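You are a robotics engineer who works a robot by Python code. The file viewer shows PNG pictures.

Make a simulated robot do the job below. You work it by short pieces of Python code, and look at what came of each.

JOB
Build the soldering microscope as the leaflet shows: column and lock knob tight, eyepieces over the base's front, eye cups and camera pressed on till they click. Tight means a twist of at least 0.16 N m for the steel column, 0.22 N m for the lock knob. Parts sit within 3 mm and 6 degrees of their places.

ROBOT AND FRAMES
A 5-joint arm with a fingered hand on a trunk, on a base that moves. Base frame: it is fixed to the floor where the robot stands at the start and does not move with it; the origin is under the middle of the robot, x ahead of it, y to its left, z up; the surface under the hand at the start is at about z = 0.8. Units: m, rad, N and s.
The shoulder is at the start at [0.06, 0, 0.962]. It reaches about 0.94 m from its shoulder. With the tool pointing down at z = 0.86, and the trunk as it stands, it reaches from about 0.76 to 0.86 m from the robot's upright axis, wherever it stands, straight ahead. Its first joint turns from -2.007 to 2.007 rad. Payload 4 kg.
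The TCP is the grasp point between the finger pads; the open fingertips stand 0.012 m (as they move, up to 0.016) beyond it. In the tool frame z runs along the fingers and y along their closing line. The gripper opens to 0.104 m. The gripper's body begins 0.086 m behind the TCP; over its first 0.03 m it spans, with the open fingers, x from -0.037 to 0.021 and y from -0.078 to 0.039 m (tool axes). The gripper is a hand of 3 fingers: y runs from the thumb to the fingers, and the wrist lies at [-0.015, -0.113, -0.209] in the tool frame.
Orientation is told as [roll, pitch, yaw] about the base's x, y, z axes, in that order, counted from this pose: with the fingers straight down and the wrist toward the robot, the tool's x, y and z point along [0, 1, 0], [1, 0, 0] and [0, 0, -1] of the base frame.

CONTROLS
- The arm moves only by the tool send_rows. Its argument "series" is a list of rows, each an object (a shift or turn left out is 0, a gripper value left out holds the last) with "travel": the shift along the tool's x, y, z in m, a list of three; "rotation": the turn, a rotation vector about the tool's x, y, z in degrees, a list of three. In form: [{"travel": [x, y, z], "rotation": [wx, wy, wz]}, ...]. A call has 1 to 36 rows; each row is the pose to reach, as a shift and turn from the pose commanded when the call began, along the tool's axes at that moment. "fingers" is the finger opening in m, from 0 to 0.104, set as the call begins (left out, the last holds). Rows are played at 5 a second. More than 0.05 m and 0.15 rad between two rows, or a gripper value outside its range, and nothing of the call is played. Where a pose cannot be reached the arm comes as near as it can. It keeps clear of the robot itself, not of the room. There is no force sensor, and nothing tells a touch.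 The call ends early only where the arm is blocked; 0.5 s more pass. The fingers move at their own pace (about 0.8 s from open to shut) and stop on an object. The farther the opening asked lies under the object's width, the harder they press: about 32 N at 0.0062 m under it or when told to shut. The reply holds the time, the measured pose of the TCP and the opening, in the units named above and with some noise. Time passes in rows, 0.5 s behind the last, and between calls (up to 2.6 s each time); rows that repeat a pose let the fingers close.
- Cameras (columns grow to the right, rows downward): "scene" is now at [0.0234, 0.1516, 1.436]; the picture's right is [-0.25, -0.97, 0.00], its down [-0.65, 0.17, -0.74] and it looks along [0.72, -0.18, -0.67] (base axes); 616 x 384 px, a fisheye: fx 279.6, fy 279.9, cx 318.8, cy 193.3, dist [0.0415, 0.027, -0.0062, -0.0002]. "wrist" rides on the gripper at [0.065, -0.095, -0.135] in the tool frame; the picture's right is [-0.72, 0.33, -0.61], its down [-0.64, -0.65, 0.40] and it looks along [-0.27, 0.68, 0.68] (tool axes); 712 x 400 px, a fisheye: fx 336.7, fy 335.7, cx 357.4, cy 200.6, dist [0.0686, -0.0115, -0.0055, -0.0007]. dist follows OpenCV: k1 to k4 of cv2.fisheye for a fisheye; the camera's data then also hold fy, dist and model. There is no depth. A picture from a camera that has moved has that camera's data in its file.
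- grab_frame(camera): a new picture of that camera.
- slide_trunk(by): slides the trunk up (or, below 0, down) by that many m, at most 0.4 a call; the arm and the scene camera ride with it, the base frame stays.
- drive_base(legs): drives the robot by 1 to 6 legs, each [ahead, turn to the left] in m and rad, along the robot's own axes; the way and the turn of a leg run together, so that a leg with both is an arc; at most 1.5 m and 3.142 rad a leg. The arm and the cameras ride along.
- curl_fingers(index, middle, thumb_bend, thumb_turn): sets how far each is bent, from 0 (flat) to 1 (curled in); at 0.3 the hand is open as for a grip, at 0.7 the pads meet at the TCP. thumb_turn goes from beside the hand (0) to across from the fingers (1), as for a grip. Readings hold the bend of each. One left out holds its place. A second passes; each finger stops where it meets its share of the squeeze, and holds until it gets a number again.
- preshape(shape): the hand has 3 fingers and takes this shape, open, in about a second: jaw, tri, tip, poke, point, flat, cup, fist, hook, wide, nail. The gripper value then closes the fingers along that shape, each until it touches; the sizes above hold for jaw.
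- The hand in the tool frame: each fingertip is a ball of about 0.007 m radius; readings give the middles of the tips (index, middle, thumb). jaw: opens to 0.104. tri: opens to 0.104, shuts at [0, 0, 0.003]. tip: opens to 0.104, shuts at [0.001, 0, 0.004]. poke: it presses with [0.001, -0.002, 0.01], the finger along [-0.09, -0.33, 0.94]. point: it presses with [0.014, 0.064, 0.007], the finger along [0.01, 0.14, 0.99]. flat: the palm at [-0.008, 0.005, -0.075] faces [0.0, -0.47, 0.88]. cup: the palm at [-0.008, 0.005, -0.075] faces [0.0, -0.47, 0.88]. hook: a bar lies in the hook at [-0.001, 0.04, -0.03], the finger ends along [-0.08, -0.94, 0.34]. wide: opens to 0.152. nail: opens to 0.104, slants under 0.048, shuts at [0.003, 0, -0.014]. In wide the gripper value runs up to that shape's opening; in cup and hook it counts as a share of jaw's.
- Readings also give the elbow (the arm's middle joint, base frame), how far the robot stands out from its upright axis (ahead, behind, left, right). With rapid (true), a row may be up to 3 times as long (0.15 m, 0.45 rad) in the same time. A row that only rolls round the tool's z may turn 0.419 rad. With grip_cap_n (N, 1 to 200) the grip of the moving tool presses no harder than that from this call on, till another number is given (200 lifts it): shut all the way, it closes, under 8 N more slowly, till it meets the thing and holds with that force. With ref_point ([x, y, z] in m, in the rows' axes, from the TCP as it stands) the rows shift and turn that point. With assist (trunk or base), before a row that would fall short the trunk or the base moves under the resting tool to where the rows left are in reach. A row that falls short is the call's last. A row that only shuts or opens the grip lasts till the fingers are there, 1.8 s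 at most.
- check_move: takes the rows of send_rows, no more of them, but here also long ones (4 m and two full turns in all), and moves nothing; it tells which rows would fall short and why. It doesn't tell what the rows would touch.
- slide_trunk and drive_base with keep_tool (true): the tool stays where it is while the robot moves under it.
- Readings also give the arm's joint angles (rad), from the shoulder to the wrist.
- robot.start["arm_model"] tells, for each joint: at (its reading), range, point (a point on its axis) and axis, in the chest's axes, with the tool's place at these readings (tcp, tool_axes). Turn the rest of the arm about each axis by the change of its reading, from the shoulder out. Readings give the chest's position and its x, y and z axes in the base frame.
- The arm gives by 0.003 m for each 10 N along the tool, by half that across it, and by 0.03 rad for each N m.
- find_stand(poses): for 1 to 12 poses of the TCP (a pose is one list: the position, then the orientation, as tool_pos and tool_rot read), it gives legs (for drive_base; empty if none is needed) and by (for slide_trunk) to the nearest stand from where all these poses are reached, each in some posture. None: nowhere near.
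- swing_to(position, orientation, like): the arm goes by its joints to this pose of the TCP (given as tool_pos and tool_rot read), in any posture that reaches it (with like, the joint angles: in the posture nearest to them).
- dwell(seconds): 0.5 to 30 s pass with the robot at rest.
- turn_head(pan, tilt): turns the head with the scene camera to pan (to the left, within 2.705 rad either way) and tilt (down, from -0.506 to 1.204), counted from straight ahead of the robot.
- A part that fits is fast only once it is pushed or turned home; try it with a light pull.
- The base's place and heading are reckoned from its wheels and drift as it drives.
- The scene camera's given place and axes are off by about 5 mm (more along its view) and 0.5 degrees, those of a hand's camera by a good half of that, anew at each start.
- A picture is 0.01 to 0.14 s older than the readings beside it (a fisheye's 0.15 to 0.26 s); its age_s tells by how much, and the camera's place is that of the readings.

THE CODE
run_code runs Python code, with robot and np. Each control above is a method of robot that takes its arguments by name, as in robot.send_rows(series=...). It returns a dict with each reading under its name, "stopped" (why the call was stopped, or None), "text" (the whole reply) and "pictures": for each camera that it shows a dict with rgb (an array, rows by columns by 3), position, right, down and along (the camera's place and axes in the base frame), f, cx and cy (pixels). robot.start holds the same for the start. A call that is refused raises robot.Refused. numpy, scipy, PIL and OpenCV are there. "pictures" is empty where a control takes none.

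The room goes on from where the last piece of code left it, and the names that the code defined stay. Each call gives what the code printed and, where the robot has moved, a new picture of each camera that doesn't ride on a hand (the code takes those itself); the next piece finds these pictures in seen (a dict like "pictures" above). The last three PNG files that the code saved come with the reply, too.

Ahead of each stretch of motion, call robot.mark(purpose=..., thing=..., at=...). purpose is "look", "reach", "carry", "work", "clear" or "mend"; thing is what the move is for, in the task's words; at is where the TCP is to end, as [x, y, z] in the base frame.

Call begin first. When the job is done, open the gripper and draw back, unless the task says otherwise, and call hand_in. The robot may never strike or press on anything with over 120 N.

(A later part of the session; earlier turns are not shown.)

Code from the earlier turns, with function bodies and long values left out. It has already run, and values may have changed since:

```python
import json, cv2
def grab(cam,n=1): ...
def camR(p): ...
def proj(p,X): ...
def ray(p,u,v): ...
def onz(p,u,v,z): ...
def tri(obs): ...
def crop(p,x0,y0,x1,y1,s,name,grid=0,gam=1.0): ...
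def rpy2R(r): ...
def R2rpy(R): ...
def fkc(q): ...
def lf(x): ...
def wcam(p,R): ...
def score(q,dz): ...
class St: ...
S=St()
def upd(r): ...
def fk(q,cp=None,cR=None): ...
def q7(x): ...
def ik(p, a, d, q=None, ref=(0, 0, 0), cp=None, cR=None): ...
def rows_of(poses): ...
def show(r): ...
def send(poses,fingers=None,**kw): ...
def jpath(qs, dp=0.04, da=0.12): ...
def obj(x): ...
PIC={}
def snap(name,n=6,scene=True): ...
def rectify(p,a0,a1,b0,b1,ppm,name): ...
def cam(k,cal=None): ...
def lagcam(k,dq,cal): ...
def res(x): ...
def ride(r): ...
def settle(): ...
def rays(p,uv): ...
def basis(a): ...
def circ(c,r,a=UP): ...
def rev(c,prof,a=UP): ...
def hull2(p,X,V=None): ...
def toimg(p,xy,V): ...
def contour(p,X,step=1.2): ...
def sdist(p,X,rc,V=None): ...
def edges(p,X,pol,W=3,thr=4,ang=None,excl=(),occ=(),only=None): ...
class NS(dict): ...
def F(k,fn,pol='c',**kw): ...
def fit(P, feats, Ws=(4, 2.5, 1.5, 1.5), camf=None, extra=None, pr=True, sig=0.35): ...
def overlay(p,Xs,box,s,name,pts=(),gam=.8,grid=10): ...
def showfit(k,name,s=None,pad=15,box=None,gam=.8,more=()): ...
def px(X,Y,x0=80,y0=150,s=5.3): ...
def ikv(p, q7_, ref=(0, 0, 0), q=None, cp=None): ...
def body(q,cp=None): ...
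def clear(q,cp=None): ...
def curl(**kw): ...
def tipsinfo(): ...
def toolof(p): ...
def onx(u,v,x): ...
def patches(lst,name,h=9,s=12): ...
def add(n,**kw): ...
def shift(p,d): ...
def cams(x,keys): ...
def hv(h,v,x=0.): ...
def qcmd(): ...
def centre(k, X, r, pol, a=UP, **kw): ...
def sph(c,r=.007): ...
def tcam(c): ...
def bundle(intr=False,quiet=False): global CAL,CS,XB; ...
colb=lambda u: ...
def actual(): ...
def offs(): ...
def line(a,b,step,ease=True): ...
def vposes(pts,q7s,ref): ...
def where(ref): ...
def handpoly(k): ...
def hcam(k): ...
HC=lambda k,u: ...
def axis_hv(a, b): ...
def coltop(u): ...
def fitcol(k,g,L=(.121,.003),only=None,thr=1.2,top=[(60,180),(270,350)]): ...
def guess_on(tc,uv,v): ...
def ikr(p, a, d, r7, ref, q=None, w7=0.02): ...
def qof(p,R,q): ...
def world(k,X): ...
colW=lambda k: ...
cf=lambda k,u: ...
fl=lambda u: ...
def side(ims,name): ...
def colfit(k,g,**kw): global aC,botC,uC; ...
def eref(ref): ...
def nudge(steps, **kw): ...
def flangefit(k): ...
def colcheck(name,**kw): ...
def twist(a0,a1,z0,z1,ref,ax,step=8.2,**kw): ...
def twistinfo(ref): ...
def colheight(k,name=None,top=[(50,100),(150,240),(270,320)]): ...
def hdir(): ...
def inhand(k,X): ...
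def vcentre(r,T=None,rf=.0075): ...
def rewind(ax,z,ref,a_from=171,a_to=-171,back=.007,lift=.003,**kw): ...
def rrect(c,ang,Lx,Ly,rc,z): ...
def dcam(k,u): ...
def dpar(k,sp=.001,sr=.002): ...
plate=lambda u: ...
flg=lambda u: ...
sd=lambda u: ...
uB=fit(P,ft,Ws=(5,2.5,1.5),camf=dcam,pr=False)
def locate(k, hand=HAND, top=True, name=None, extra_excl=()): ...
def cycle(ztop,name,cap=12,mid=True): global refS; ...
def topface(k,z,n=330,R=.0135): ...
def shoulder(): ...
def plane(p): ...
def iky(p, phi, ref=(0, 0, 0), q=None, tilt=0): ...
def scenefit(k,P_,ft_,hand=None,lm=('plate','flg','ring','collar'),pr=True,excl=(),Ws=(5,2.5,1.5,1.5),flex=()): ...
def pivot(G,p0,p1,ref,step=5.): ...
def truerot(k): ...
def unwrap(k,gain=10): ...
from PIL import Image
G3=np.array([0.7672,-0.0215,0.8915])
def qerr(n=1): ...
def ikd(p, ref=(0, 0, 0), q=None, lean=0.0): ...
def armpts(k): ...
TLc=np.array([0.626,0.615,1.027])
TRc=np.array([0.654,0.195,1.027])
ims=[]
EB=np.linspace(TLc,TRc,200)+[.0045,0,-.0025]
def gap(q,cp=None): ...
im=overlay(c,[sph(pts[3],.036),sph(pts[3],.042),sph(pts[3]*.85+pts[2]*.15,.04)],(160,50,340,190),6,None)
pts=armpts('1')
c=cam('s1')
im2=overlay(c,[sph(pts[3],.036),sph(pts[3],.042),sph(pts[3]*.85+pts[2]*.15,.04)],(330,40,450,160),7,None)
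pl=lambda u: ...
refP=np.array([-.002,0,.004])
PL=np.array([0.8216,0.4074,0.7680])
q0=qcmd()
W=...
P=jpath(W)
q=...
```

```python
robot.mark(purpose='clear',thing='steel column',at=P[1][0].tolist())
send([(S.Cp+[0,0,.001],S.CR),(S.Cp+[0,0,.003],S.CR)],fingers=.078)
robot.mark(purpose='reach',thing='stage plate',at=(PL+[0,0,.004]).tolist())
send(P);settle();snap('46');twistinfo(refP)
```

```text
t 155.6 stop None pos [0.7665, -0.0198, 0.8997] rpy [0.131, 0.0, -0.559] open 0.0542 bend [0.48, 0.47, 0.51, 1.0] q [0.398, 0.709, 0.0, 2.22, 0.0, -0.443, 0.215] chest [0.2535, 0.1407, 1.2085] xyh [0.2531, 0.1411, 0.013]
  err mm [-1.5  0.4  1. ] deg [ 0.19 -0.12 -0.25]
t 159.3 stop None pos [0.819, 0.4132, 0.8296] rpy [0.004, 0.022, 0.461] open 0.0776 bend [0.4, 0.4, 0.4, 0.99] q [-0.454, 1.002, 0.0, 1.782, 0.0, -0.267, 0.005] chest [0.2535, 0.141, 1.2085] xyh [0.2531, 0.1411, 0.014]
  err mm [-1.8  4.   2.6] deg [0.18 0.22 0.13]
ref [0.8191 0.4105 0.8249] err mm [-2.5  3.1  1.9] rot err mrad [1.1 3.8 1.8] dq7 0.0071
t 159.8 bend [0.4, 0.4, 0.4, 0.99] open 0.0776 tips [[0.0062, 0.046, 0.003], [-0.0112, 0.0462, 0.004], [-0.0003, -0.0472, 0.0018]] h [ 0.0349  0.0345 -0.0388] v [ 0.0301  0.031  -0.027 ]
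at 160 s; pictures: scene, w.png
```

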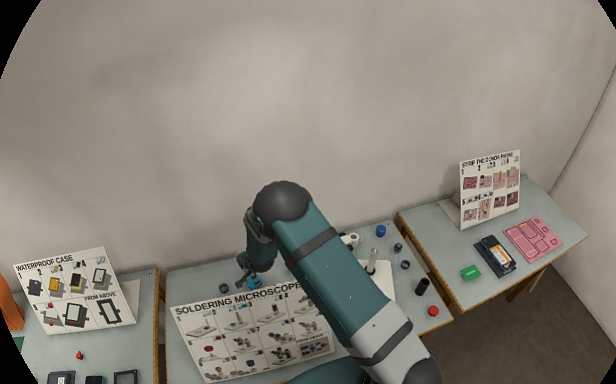

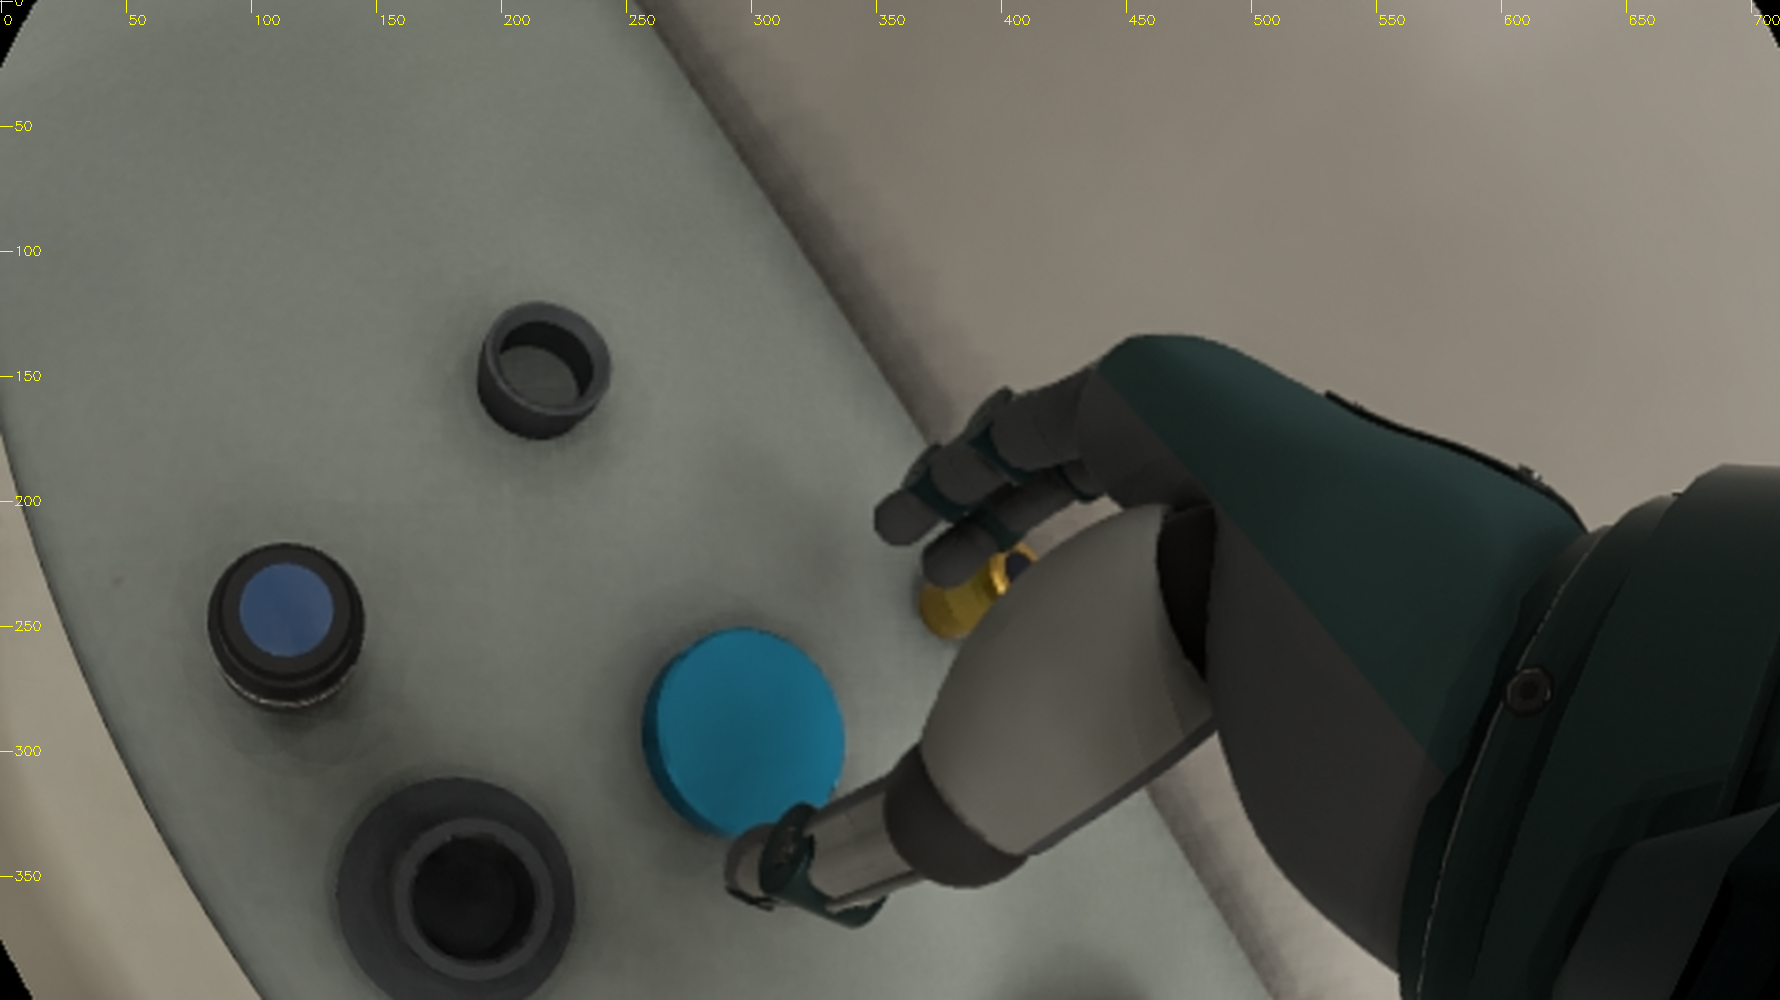

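```python
PIC['w46']['rgb']=grab('wrist',20)['rgb']
pl=lambda u:rev([u.x,u.y,0],[(u.z0,u.r),(u.z,u.r)])
th=[(285,335),(305,325),(320,315),(345,315),(345,370),(285,370)]
ft=[F(k,pl,[-1,.2,.6]) for k in('w5','w6','w7','w8','s42')]+[F('w46',pl,[-1,.2,.6],excl=[th]),F('w46',lambda u:circ([u.x,u.y,u.z],u.r-.0003),'b',ang=(140,220),W=2,thr=2)]
u=fit(dict(x=(.8213,.003),y=(.4076,.003),z=(.7705,.004),z0=(.7605,.003),r=(.0287,.001)),ft,Ws=(2.5,1.5,1.5))
uPL=u
showfit('w46','a.png',12,8)
side([crop(PIC['w46'],180,110,255,185,12,None,10,.6),crop(PIC['w46'],75,210,155,292,11,None,10,.6)],'b.png')
print(inhand('w46',[u.x,u.y,u.z]))
```

```text
x=0.8215(0.1)  y=0.4077(0.1)  z=0.7712(0.2)  z0=0.7601(0.3)  r=0.0289(0.1)
  fit: w5:72/0.24 w6:110/0.18 w7:110/0.18 w8:136/0.26 s42:39/0.22 w46:170/0.16 w46:46/0.75
[-0.033   0.0474 -0.0057]
at 160 s; pictures: a.png, b.png
```

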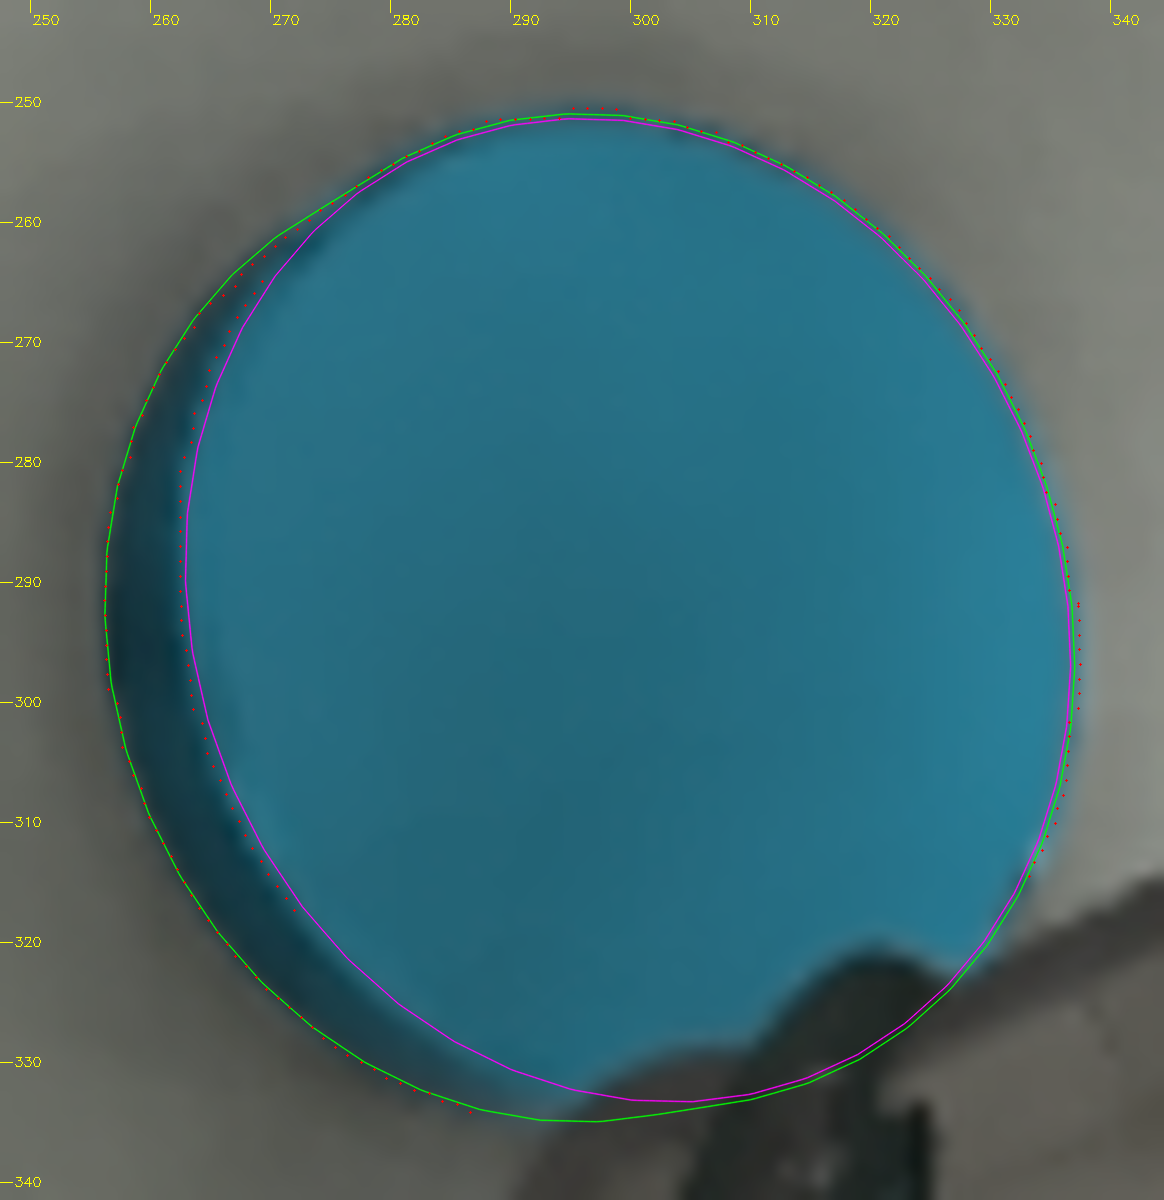

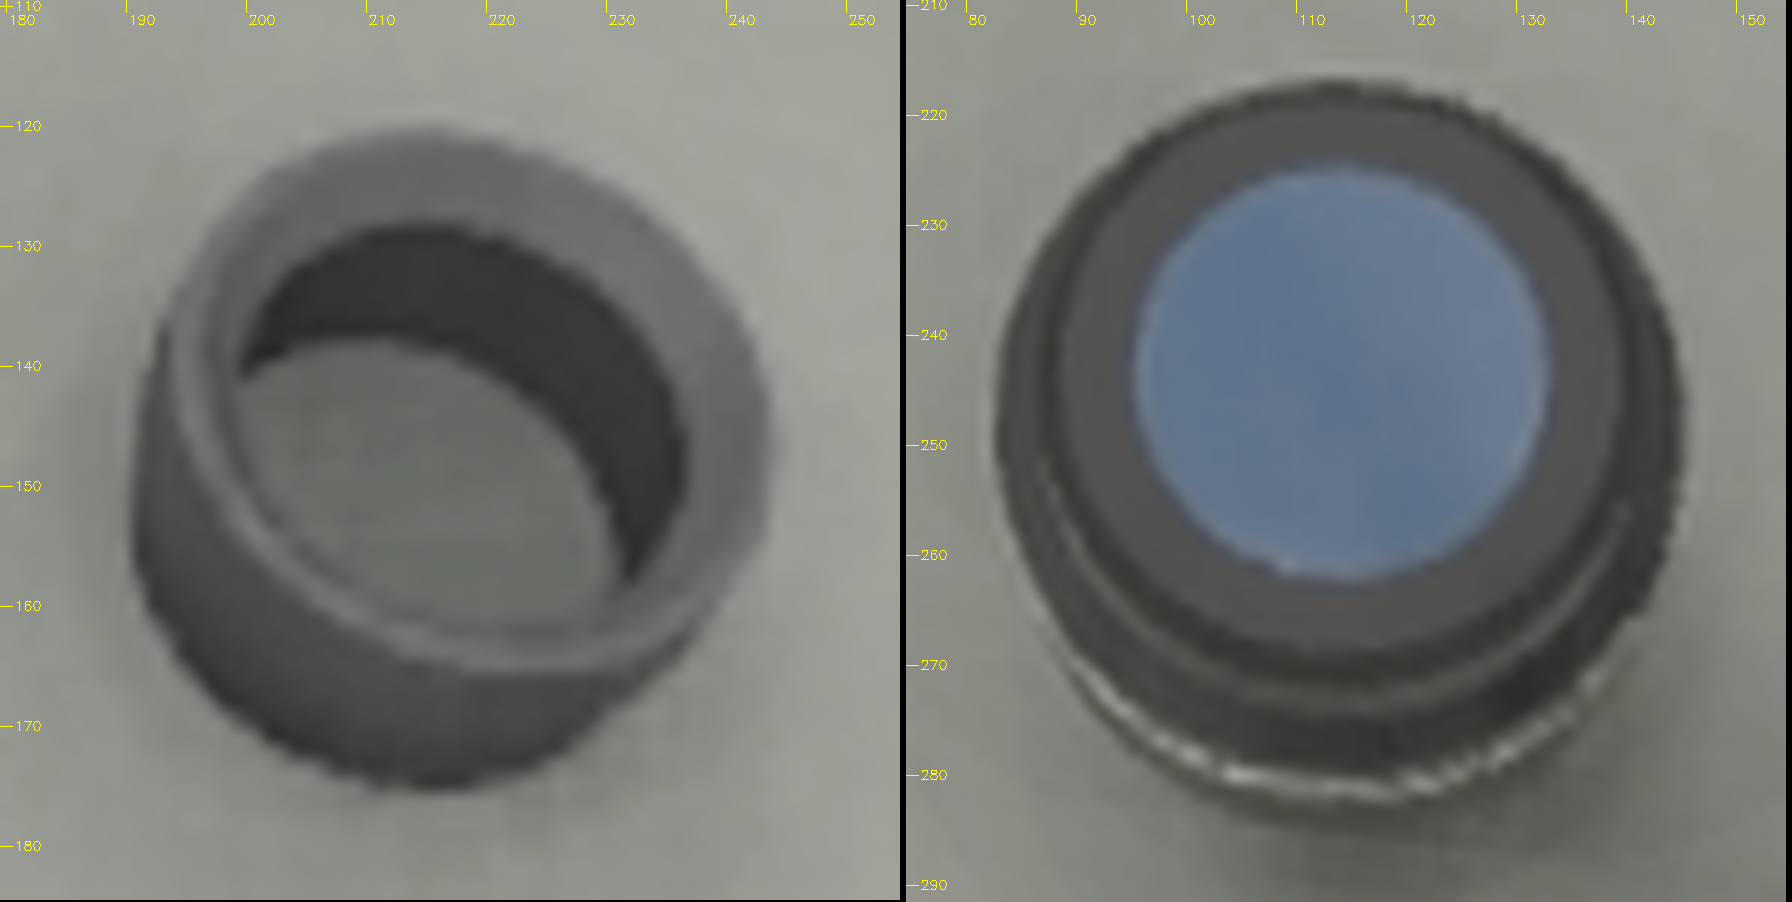

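```python
PL=np.array([0.8215,0.4077,0.7680]);e=np.array([-.0025,.0025,.002])
q=qcmd();P=[]
for dz,ln in[(.038,-.012),(.02,-.004),(.008,.003),(.001,.006)]:
    q=ikd(PL-e+[0,0,dz],refP,q,ln);P.append(fk(q))
print(gap(q))
send(P,fingers=.074);twistinfo(refP);snap('47',6)
```

```text
joint [0.7266 0.3432 0.9795] fore 0.0571 neck 0.0899
t 160.9 stop None pos [0.8221, 0.4083, 0.7715] rpy [0.004, -0.005, 0.454] open 0.0738 bend [0.41, 0.42, 0.42, 0.99] q [-0.445, 1.159, 0.0, 1.703, 0.0, -0.372, 0.005] chest [0.2536, 0.141, 1.2085] xyh [0.2531, 0.1411, 0.014]
  err mm [-1.   1.3  0.5] deg [0.17 0.15 0.03]
ref [0.8227 0.4065 0.768 ] err mm [-1.3  1.3  1. ] rot err mrad [0.5 1.6 0.3] dq7 0.0048
t 160.9 bend [0.41, 0.42, 0.42, 0.99] open 0.0738 tips [[0.0057, 0.0438, 0.0048], [-0.0114, 0.0441, 0.004], [-0.0005, -0.0447, 0.003]] h [ 0.0321  0.0328 -0.0375] v [ 0.0302  0.0297 -0.0245]
at 161 s; pictures: scene, w.png
```

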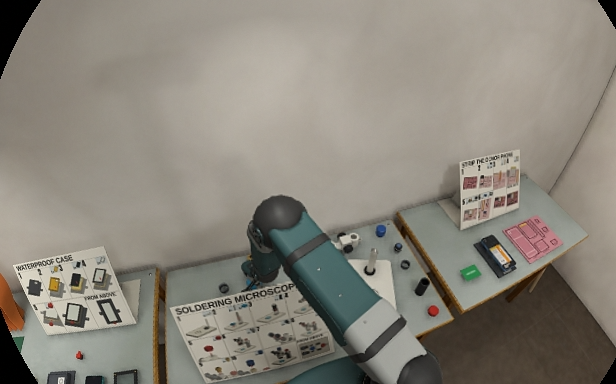

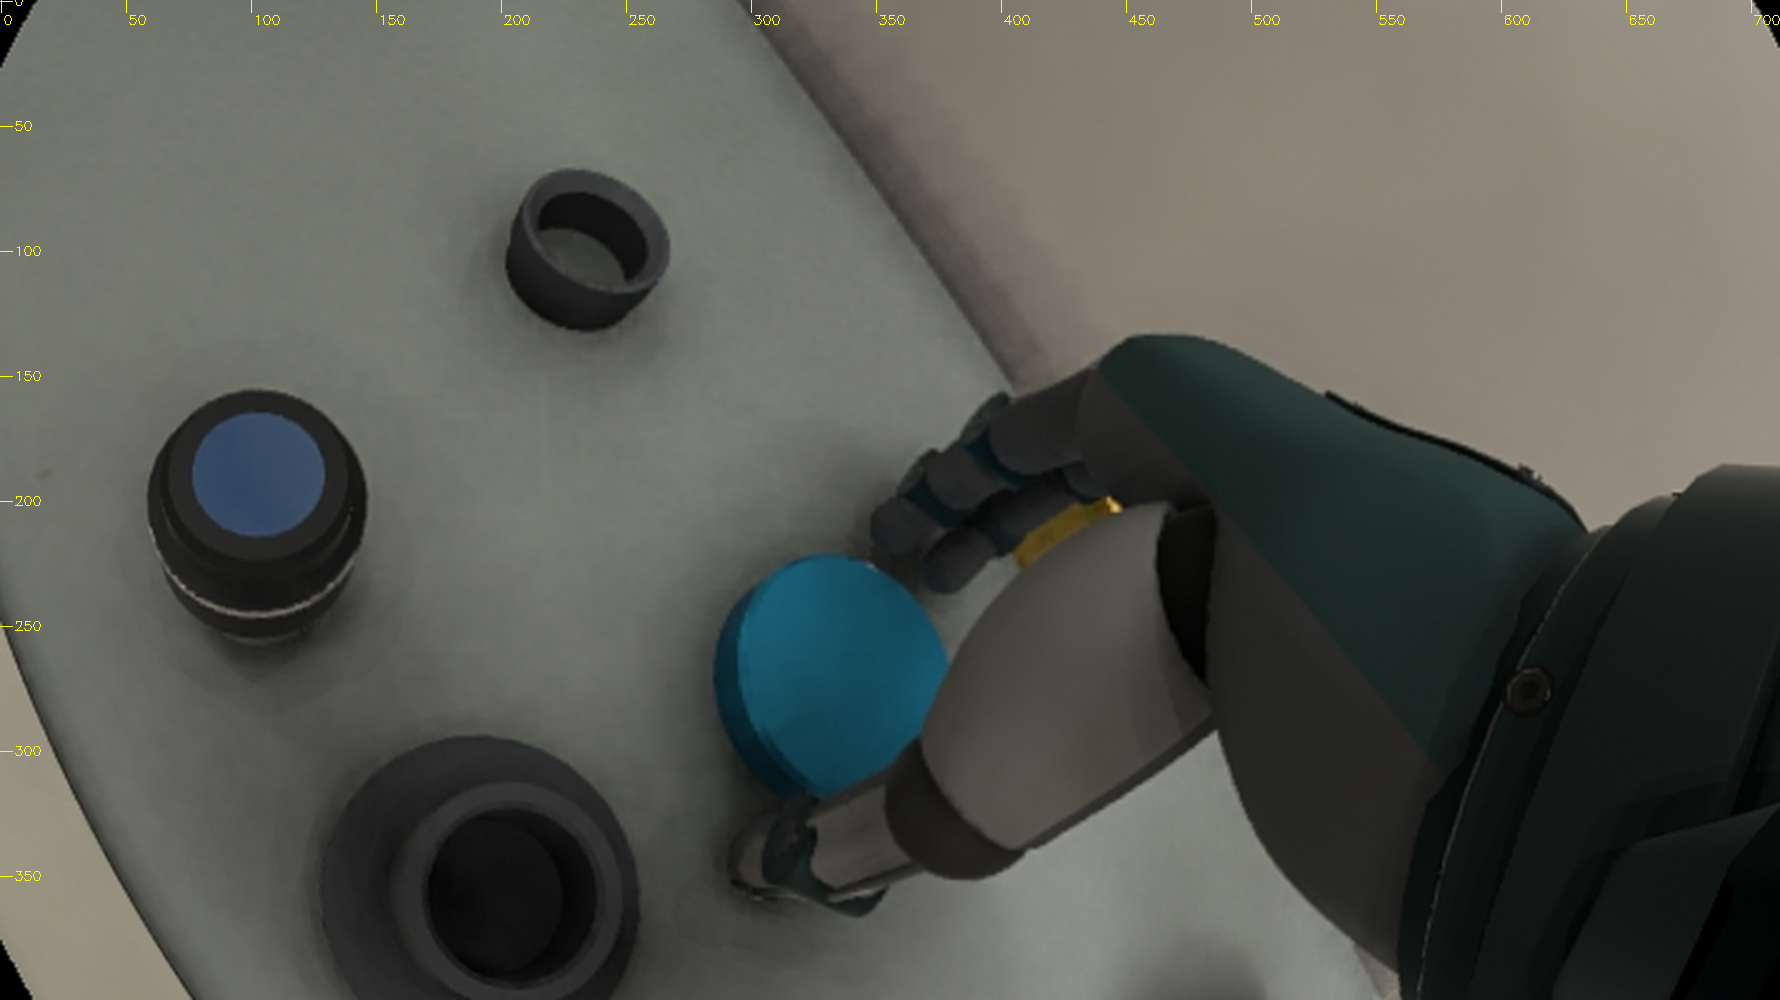

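```python
send([(S.Cp+[0,0,-.0004],S.CR)],fingers=0.03,grip_cap_n=8);twistinfo(refP)
snap('48',6,False)
```

```text
t 162.1 stop None pos [0.8219, 0.4081, 0.7715] rpy [0.004, -0.005, 0.454] open 0.0516 bend [0.5, 0.5, 0.5, 1.0] q [-0.445, 1.159, 0.0, 1.703, 0.0, -0.372, 0.005] chest [0.2536, 0.141, 1.2085] xyh [0.2531, 0.1411, 0.014]
  err mm [-1.2  1.1  0.9] deg [0.17 0.15 0.03]
ref [0.8225 0.4063 0.768 ] err mm [-1.5  1.1  1.4] rot err mrad [0.6 1.5 0.2] dq7 0.0048
t 162.1 bend [0.5, 0.5, 0.5, 1.0] open 0.0516 tips [[0.0057, 0.0331, 0.0037], [-0.0108, 0.0334, 0.0043], [0.0, -0.034, 0.0036]] h [ 0.0242  0.0241 -0.0293] v [ 0.0229  0.0235 -0.0176]
at 162 s; pictures: scene, w.png
```

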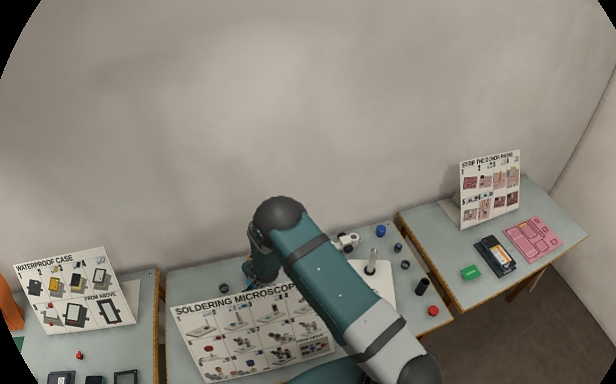

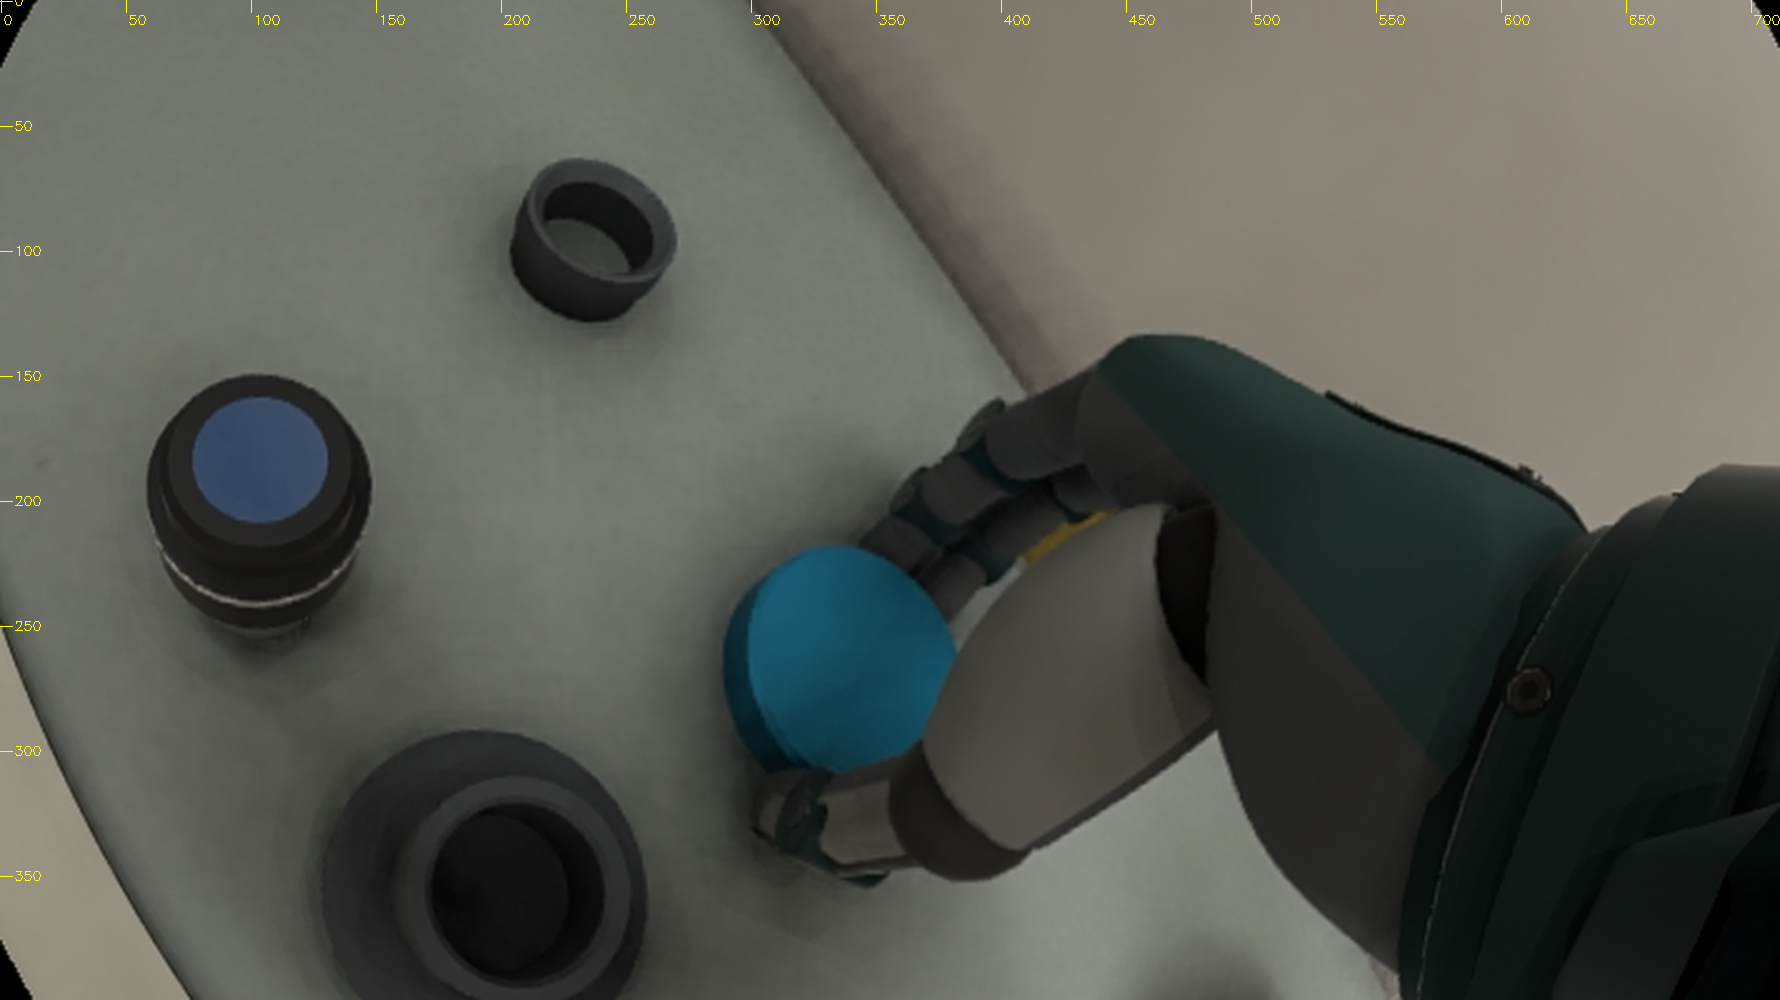

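```python
RC=np.array([0.6648,0.0069,0.779])
robot.mark(purpose='carry',thing='stage plate',at=(RC+[0,0,.012]).tolist())
q=qcmd();P=[];X0=S.Cp+S.CR@refP
for dz,ln in[(.006,.006),(.016,.003),(.03,-.005),(.045,-.015)]:
    q=ikd(X0+[0,0,dz],refP,q,ln);P.append(fk(q))
send(P);twistinfo(refP);snap('49',8,False)
def axv(u): return np.array([u.a,u.b,1.])/np.linalg.norm([u.a,u.b,1.])
def plhand(k,excl):
    ft=[F(k,lambda u:rev([u.x,u.y,u.z],[(0,.0289),(.0105,.0289)],axv(u)),[-1,.2,.6],excl=excl),F(k,lambda u:circ([u.x,u.y,u.z],.0289,axv(u)),'b',ang=(140,220),W=2,thr=2,excl=excl)]
    return fit(dict(x=(-.001,.003),y=(0,.002),z=(.001,.003),a=(0,.05),b=(0,.05)),ft,Ws=(2.5,1.5,1.5),camf=HC)
EXP=[[(300,312),(325,303),(350,303),(368,290),(372,270),(382,255),(420,255),(420,370),(300,370)]]
for k in('w48','w49'): uH=plhand(k,EXP)
showfit('w49','a.png',10,8)
```

```text
t 163.3 stop None pos [0.8229, 0.4079, 0.8174] rpy [0.003, 0.016, 0.45] open 0.0512 bend [0.5, 0.5, 0.5, 1.0] q [-0.445, 1.037, 0.0, 1.768, 0.0, -0.295, 0.005] chest [0.2536, 0.141, 1.2085] xyh [0.2531, 0.1411, 0.014]
  err mm [-0.3  0.9  1.8] deg [ 0.15  0.14 -0.24]
ref [0.8228 0.4072 0.8134] err mm [-1.2  2.   1.8] rot err mrad [ 3.5  2.  -0.7] dq7 0.0056
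t 163.3 bend [0.5, 0.5, 0.5, 1.0] open 0.0512 tips [[0.0071, 0.0329, 0.0035], [-0.0108, 0.0334, 0.0043], [0.0, -0.034, 0.0036]] h [ 0.0242  0.0241 -0.0293] v [ 0.0226  0.0235 -0.0176]
x=0.0005(0.2)  y=-0.0013(0.4)  z=-0.0030(0.5)  a=-0.0111(4.9)  b=-0.0163(5.8)
  fit: w48:155/0.15 w48:66/0.10
x=0.0005(0.2)  y=-0.0011(0.4)  z=-0.0025(0.6)  a=-0.0322(5.2)  b=-0.0182(6.0)
  fit: w49:156/0.14 w49:60/0.17
at 163 s; pictures: scene, w.png, a.png
```

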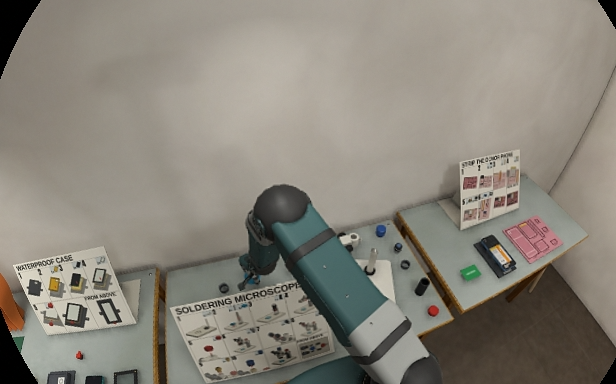

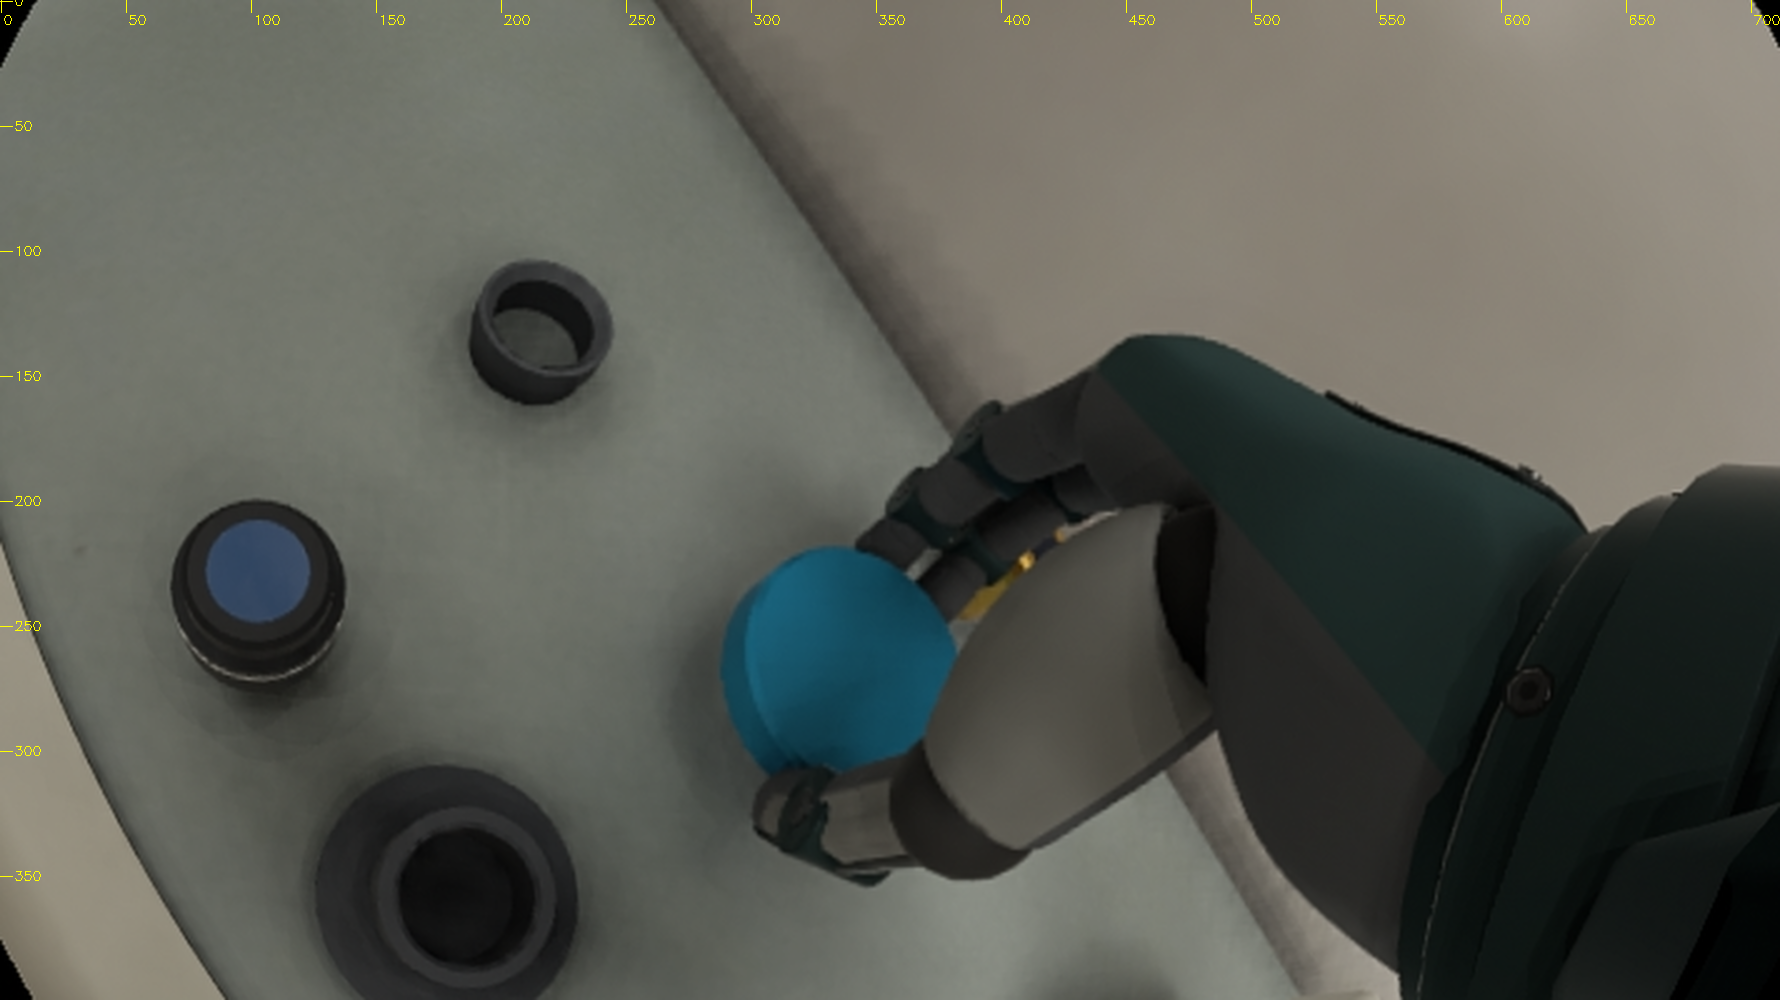

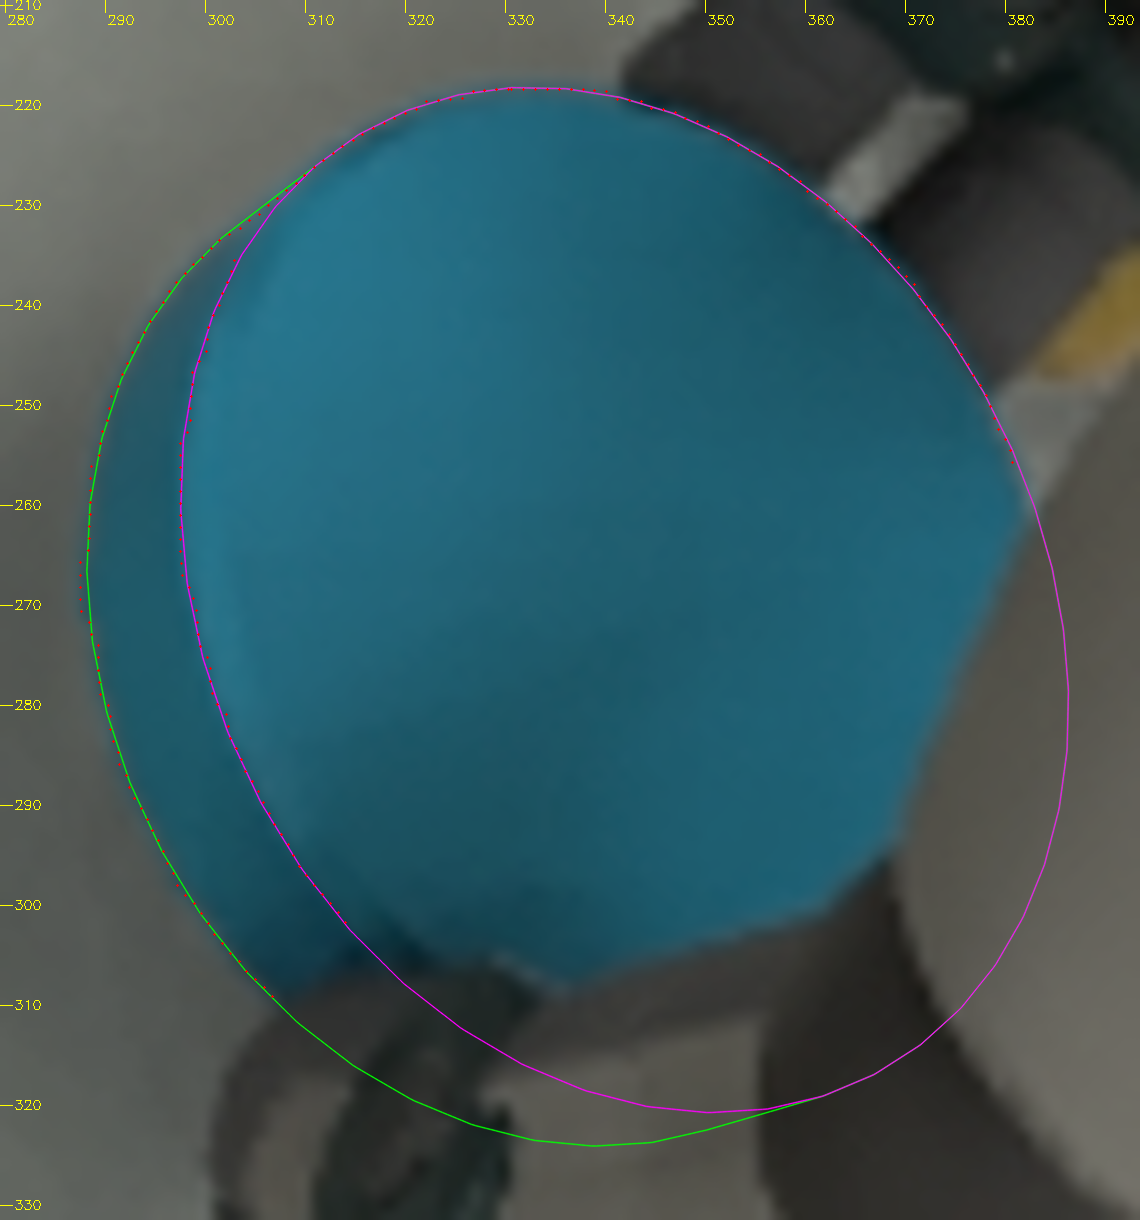

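```python
def plf(k,dx,excl): return [F(k,lambda u:rev([u.x+dx*u.dx,u.y+dx*u.dy,u.z],[(0,u.r),(-u.t,u.r)]),[-1,.2,.6],excl=excl),F(k,lambda u:circ([u.x+dx*u.dx,u.y+dx*u.dy,u.z],u.r),'b',ang=(150,210),W=2,thr=2,excl=excl)]
u=fit(dict(x=(.8215,.003),y=(.4077,.003),z=(.7712,.006),t=(.0105,.003),r=(.0289,.002),dx=(0,.002),dy=(0,.002)),plf('w46',0,[th])+plf('w48',1,EXP),Ws=(2.5,1.5,1.5))
print(toolof(PIC['w48'])[0])
# lens of eyepiece 2 in several views
u=fit(dict(x=(.723,.003),y=(.476,.003),z=(.807,.006),r=(.0095,.002)),[F(k,lambda u:circ([u.x,u.y,u.z],u.r),[-.3,0,1]) for k in('w46','w48')],Ws=(4,2.5,1.5,1.5))
u=fit(dict(x=(.723,.003),y=(.476,.003),z=(.807,.006),r=(.0095,.002)),[F(k,lambda u:circ([u.x,u.y,u.z],u.r),[-.3,0,1]) for k in('w46','w48','w6','w8','w9')],Ws=(4,2.5,1.5,1.5))
print(uB)
side([crop(PIC['w42'],60,305,160,400,9,None,10),crop(PIC['w44'],72,315,180,400,9,None,10)],'a.png')
```

```text
x=0.8180(0.6)  y=0.4082(0.1)  z=0.7771(1.1)  t=0.0104(0.2)  r=0.0283(0.2)  dx=0.0003(0.2)  dy=0.0001(0.1)
  fit: w46:169/0.11 w46:37/0.14 w48:153/0.15 w48:49/0.15
[0.8216 0.4081 0.772 ]
x=0.7227(0.1)  y=0.4759(0.1)  z=0.8060(0.3)  r=0.0090(0.0)
  fit: w46:89/0.28 w48:125/0.09
x=0.7228(0.0)  y=0.4760(0.1)  z=0.8058(0.1)  r=0.0090(0.0)
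  fit: w46:89/0.29 w48:125/0.12 w6:37/0.54 w8:49/0.12 w9:66/0.43
{'w12x': np.float64(-0.00031926851760977), 'w12y': np.float64(0.0006455044258282609), 'w12z': np.float64(0.0006179194233028931), 'w12a': np.float64(0.00038057917565783087), 'w12b': np.float64(0.0009293381815129615), 'w12c': np.float64(0.0003545728265012896), 'w13x': np.float64(0.00037454851522484114), 'w13y': np.float64(-0.0004270929680147036), 'w13z': np.float64(0.00016100380538514305), 'w13a': np.float64(-0.0005447253938011188), 'w13b': np.float64(0.00010790256475024388), 'w13c': np.float64(-0.00036321391779234395), 'w17x': np.float64(-0.00034782579101020423), 'w17y': np.float64(-0.00020615146055807146), 'w17z': np.float64(-0.0004934696367503883), 'w17a': np.float64(-0.0006418074525255388), 'w17b': np.float64(-0.0011851431675513207), 'w17c': np.float64(0.0003967565232672948), 'w18x': np.float64(-0.000504562086291614), 'w18y': np.float64(-0.000666105678169559), 'w18z': np.float64(-3.002565135857434e-05), 'w18a': np.float64(0.0021523125404015516), 'w18b': np.float64(0.0021549741348300165), 'w18c': np.float64(-0.0008439285317565715), 'w19x': np.float64(-6.364444709496152e-05), 'w19y': np.float64(0.000310880177377172), 'w19z': np.float64(0.0002936556339486399), 'w19a': np.float64(-0.00028651498687513286), 'w19b': np.float64(0.0003808788558835782), 'w19c': np.float64(0.001630823515052573), 'w21x': np.float64(0.0017631087024728897), 'w21y': np.float64(0.00025113890640817403), 'w21z': np.float64(-0.0002813575712021694), 'w21a': np.float64(-0.00020675405067660665), 'w21b': np.float64(4.023254477773452e-05), 'w21c': np.float64(0.0003076031170906227), 'w22x': np.float64(-0.00020309850552995774), 'w22y': np.float64(-4.9079158735362096e-05), 'w22z': np.float64(-0.0010897329443633936), 'w22a': np.float64(0.00021102834048659084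), 'w22b': np.float64(0.00010300724674955659), 'w22c': np.float64(0.0009317291385528145), 'w23x': np.float64(0.0001367676851732805), 'w23y': np.float64(-8.713221495334461e-05), 'w23z': np.float64(-0.0005014305547635868), 'w23a': np.float64(-0.0011330106068789128), 'w23b': np.float64(0.0029231519907984413), 'w23c': np.float64(-0.0036739822360335227), 'x': np.float64(0.7649761389089639), 'y': np.float64(-0.021558970701174872), 'ang': np.float64(-0.28304379529617774), 'off': np.float64(-0.07007734885769762), 'Lx': np.float64(0.24034767290273465), 'Ly': np.float64(0.17016127496099173), 'rc': np.float64(0.01250264307090108), 'zb': np.float64(0.7788565168268801), 'rf': np.float64(0.021705674108798607), 'zf': np.float64(0.78625289783894), 'zs': np.float64(0.8019494781795502), 'rs': np.float64(0.004528243174942764), 'ch': np.float64(0.0020872424892709254), 'ex': np.float64(0.8290826779446704), 'ey': np.float64(-0.16760329391502132), 'ez': np.float64(0.8062565695419124), 'er': np.float64(0.009030757804501037), 'cx': np.float64(0.9173895157287745), 'cy': np.float64(-0.005691518243558885), 'cz': np.float64(0.8060002913181176), 'cr': np.float64(0.012626938282545816), 'rx': np.float64(0.9063333330463074), 'ry': np.float64(0.09875678473806676), 'rz': np.float64(0.7808404220992717), 'rr': np.float64(0.034149238350603135), 'L': np.float64(0.12136349805001208), 'topw17': np.float64(0.9125296430190247), 'topw18': np.float64(0.9121787186223447), 'topw19': np.float64(0.9115818893790775), 'topw21': np.float64(0.9116889053735631), 'topw22': np.float64(0.9126896394004109), 'topw23': np.float64(0.9105943806294252), 'w1x': np.float64(-0.0003127275498655868), 'w1y': np.float64(-0.00017186656271240064), 'w1z': np.float64(0.0008202333608097985), 'w1a': np.float64(0.003164503999875405), 'w1b': np.float64(0.0013589197629417659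), 'w1c': np.float64(0.00046563131399441195), 'w2x': np.float64(-0.0017424717785675806), 'w2y': np.float64(-0.000140369667849491), 'w2z': np.float64(0.0010342846972806212), 'w2a': np.float64(0.002503832460182248), 'w2b': np.float64(-0.000260826258653123), 'w2c': np.float64(0.0006183344915680067)}
at 163 s; pictures: a.png
```

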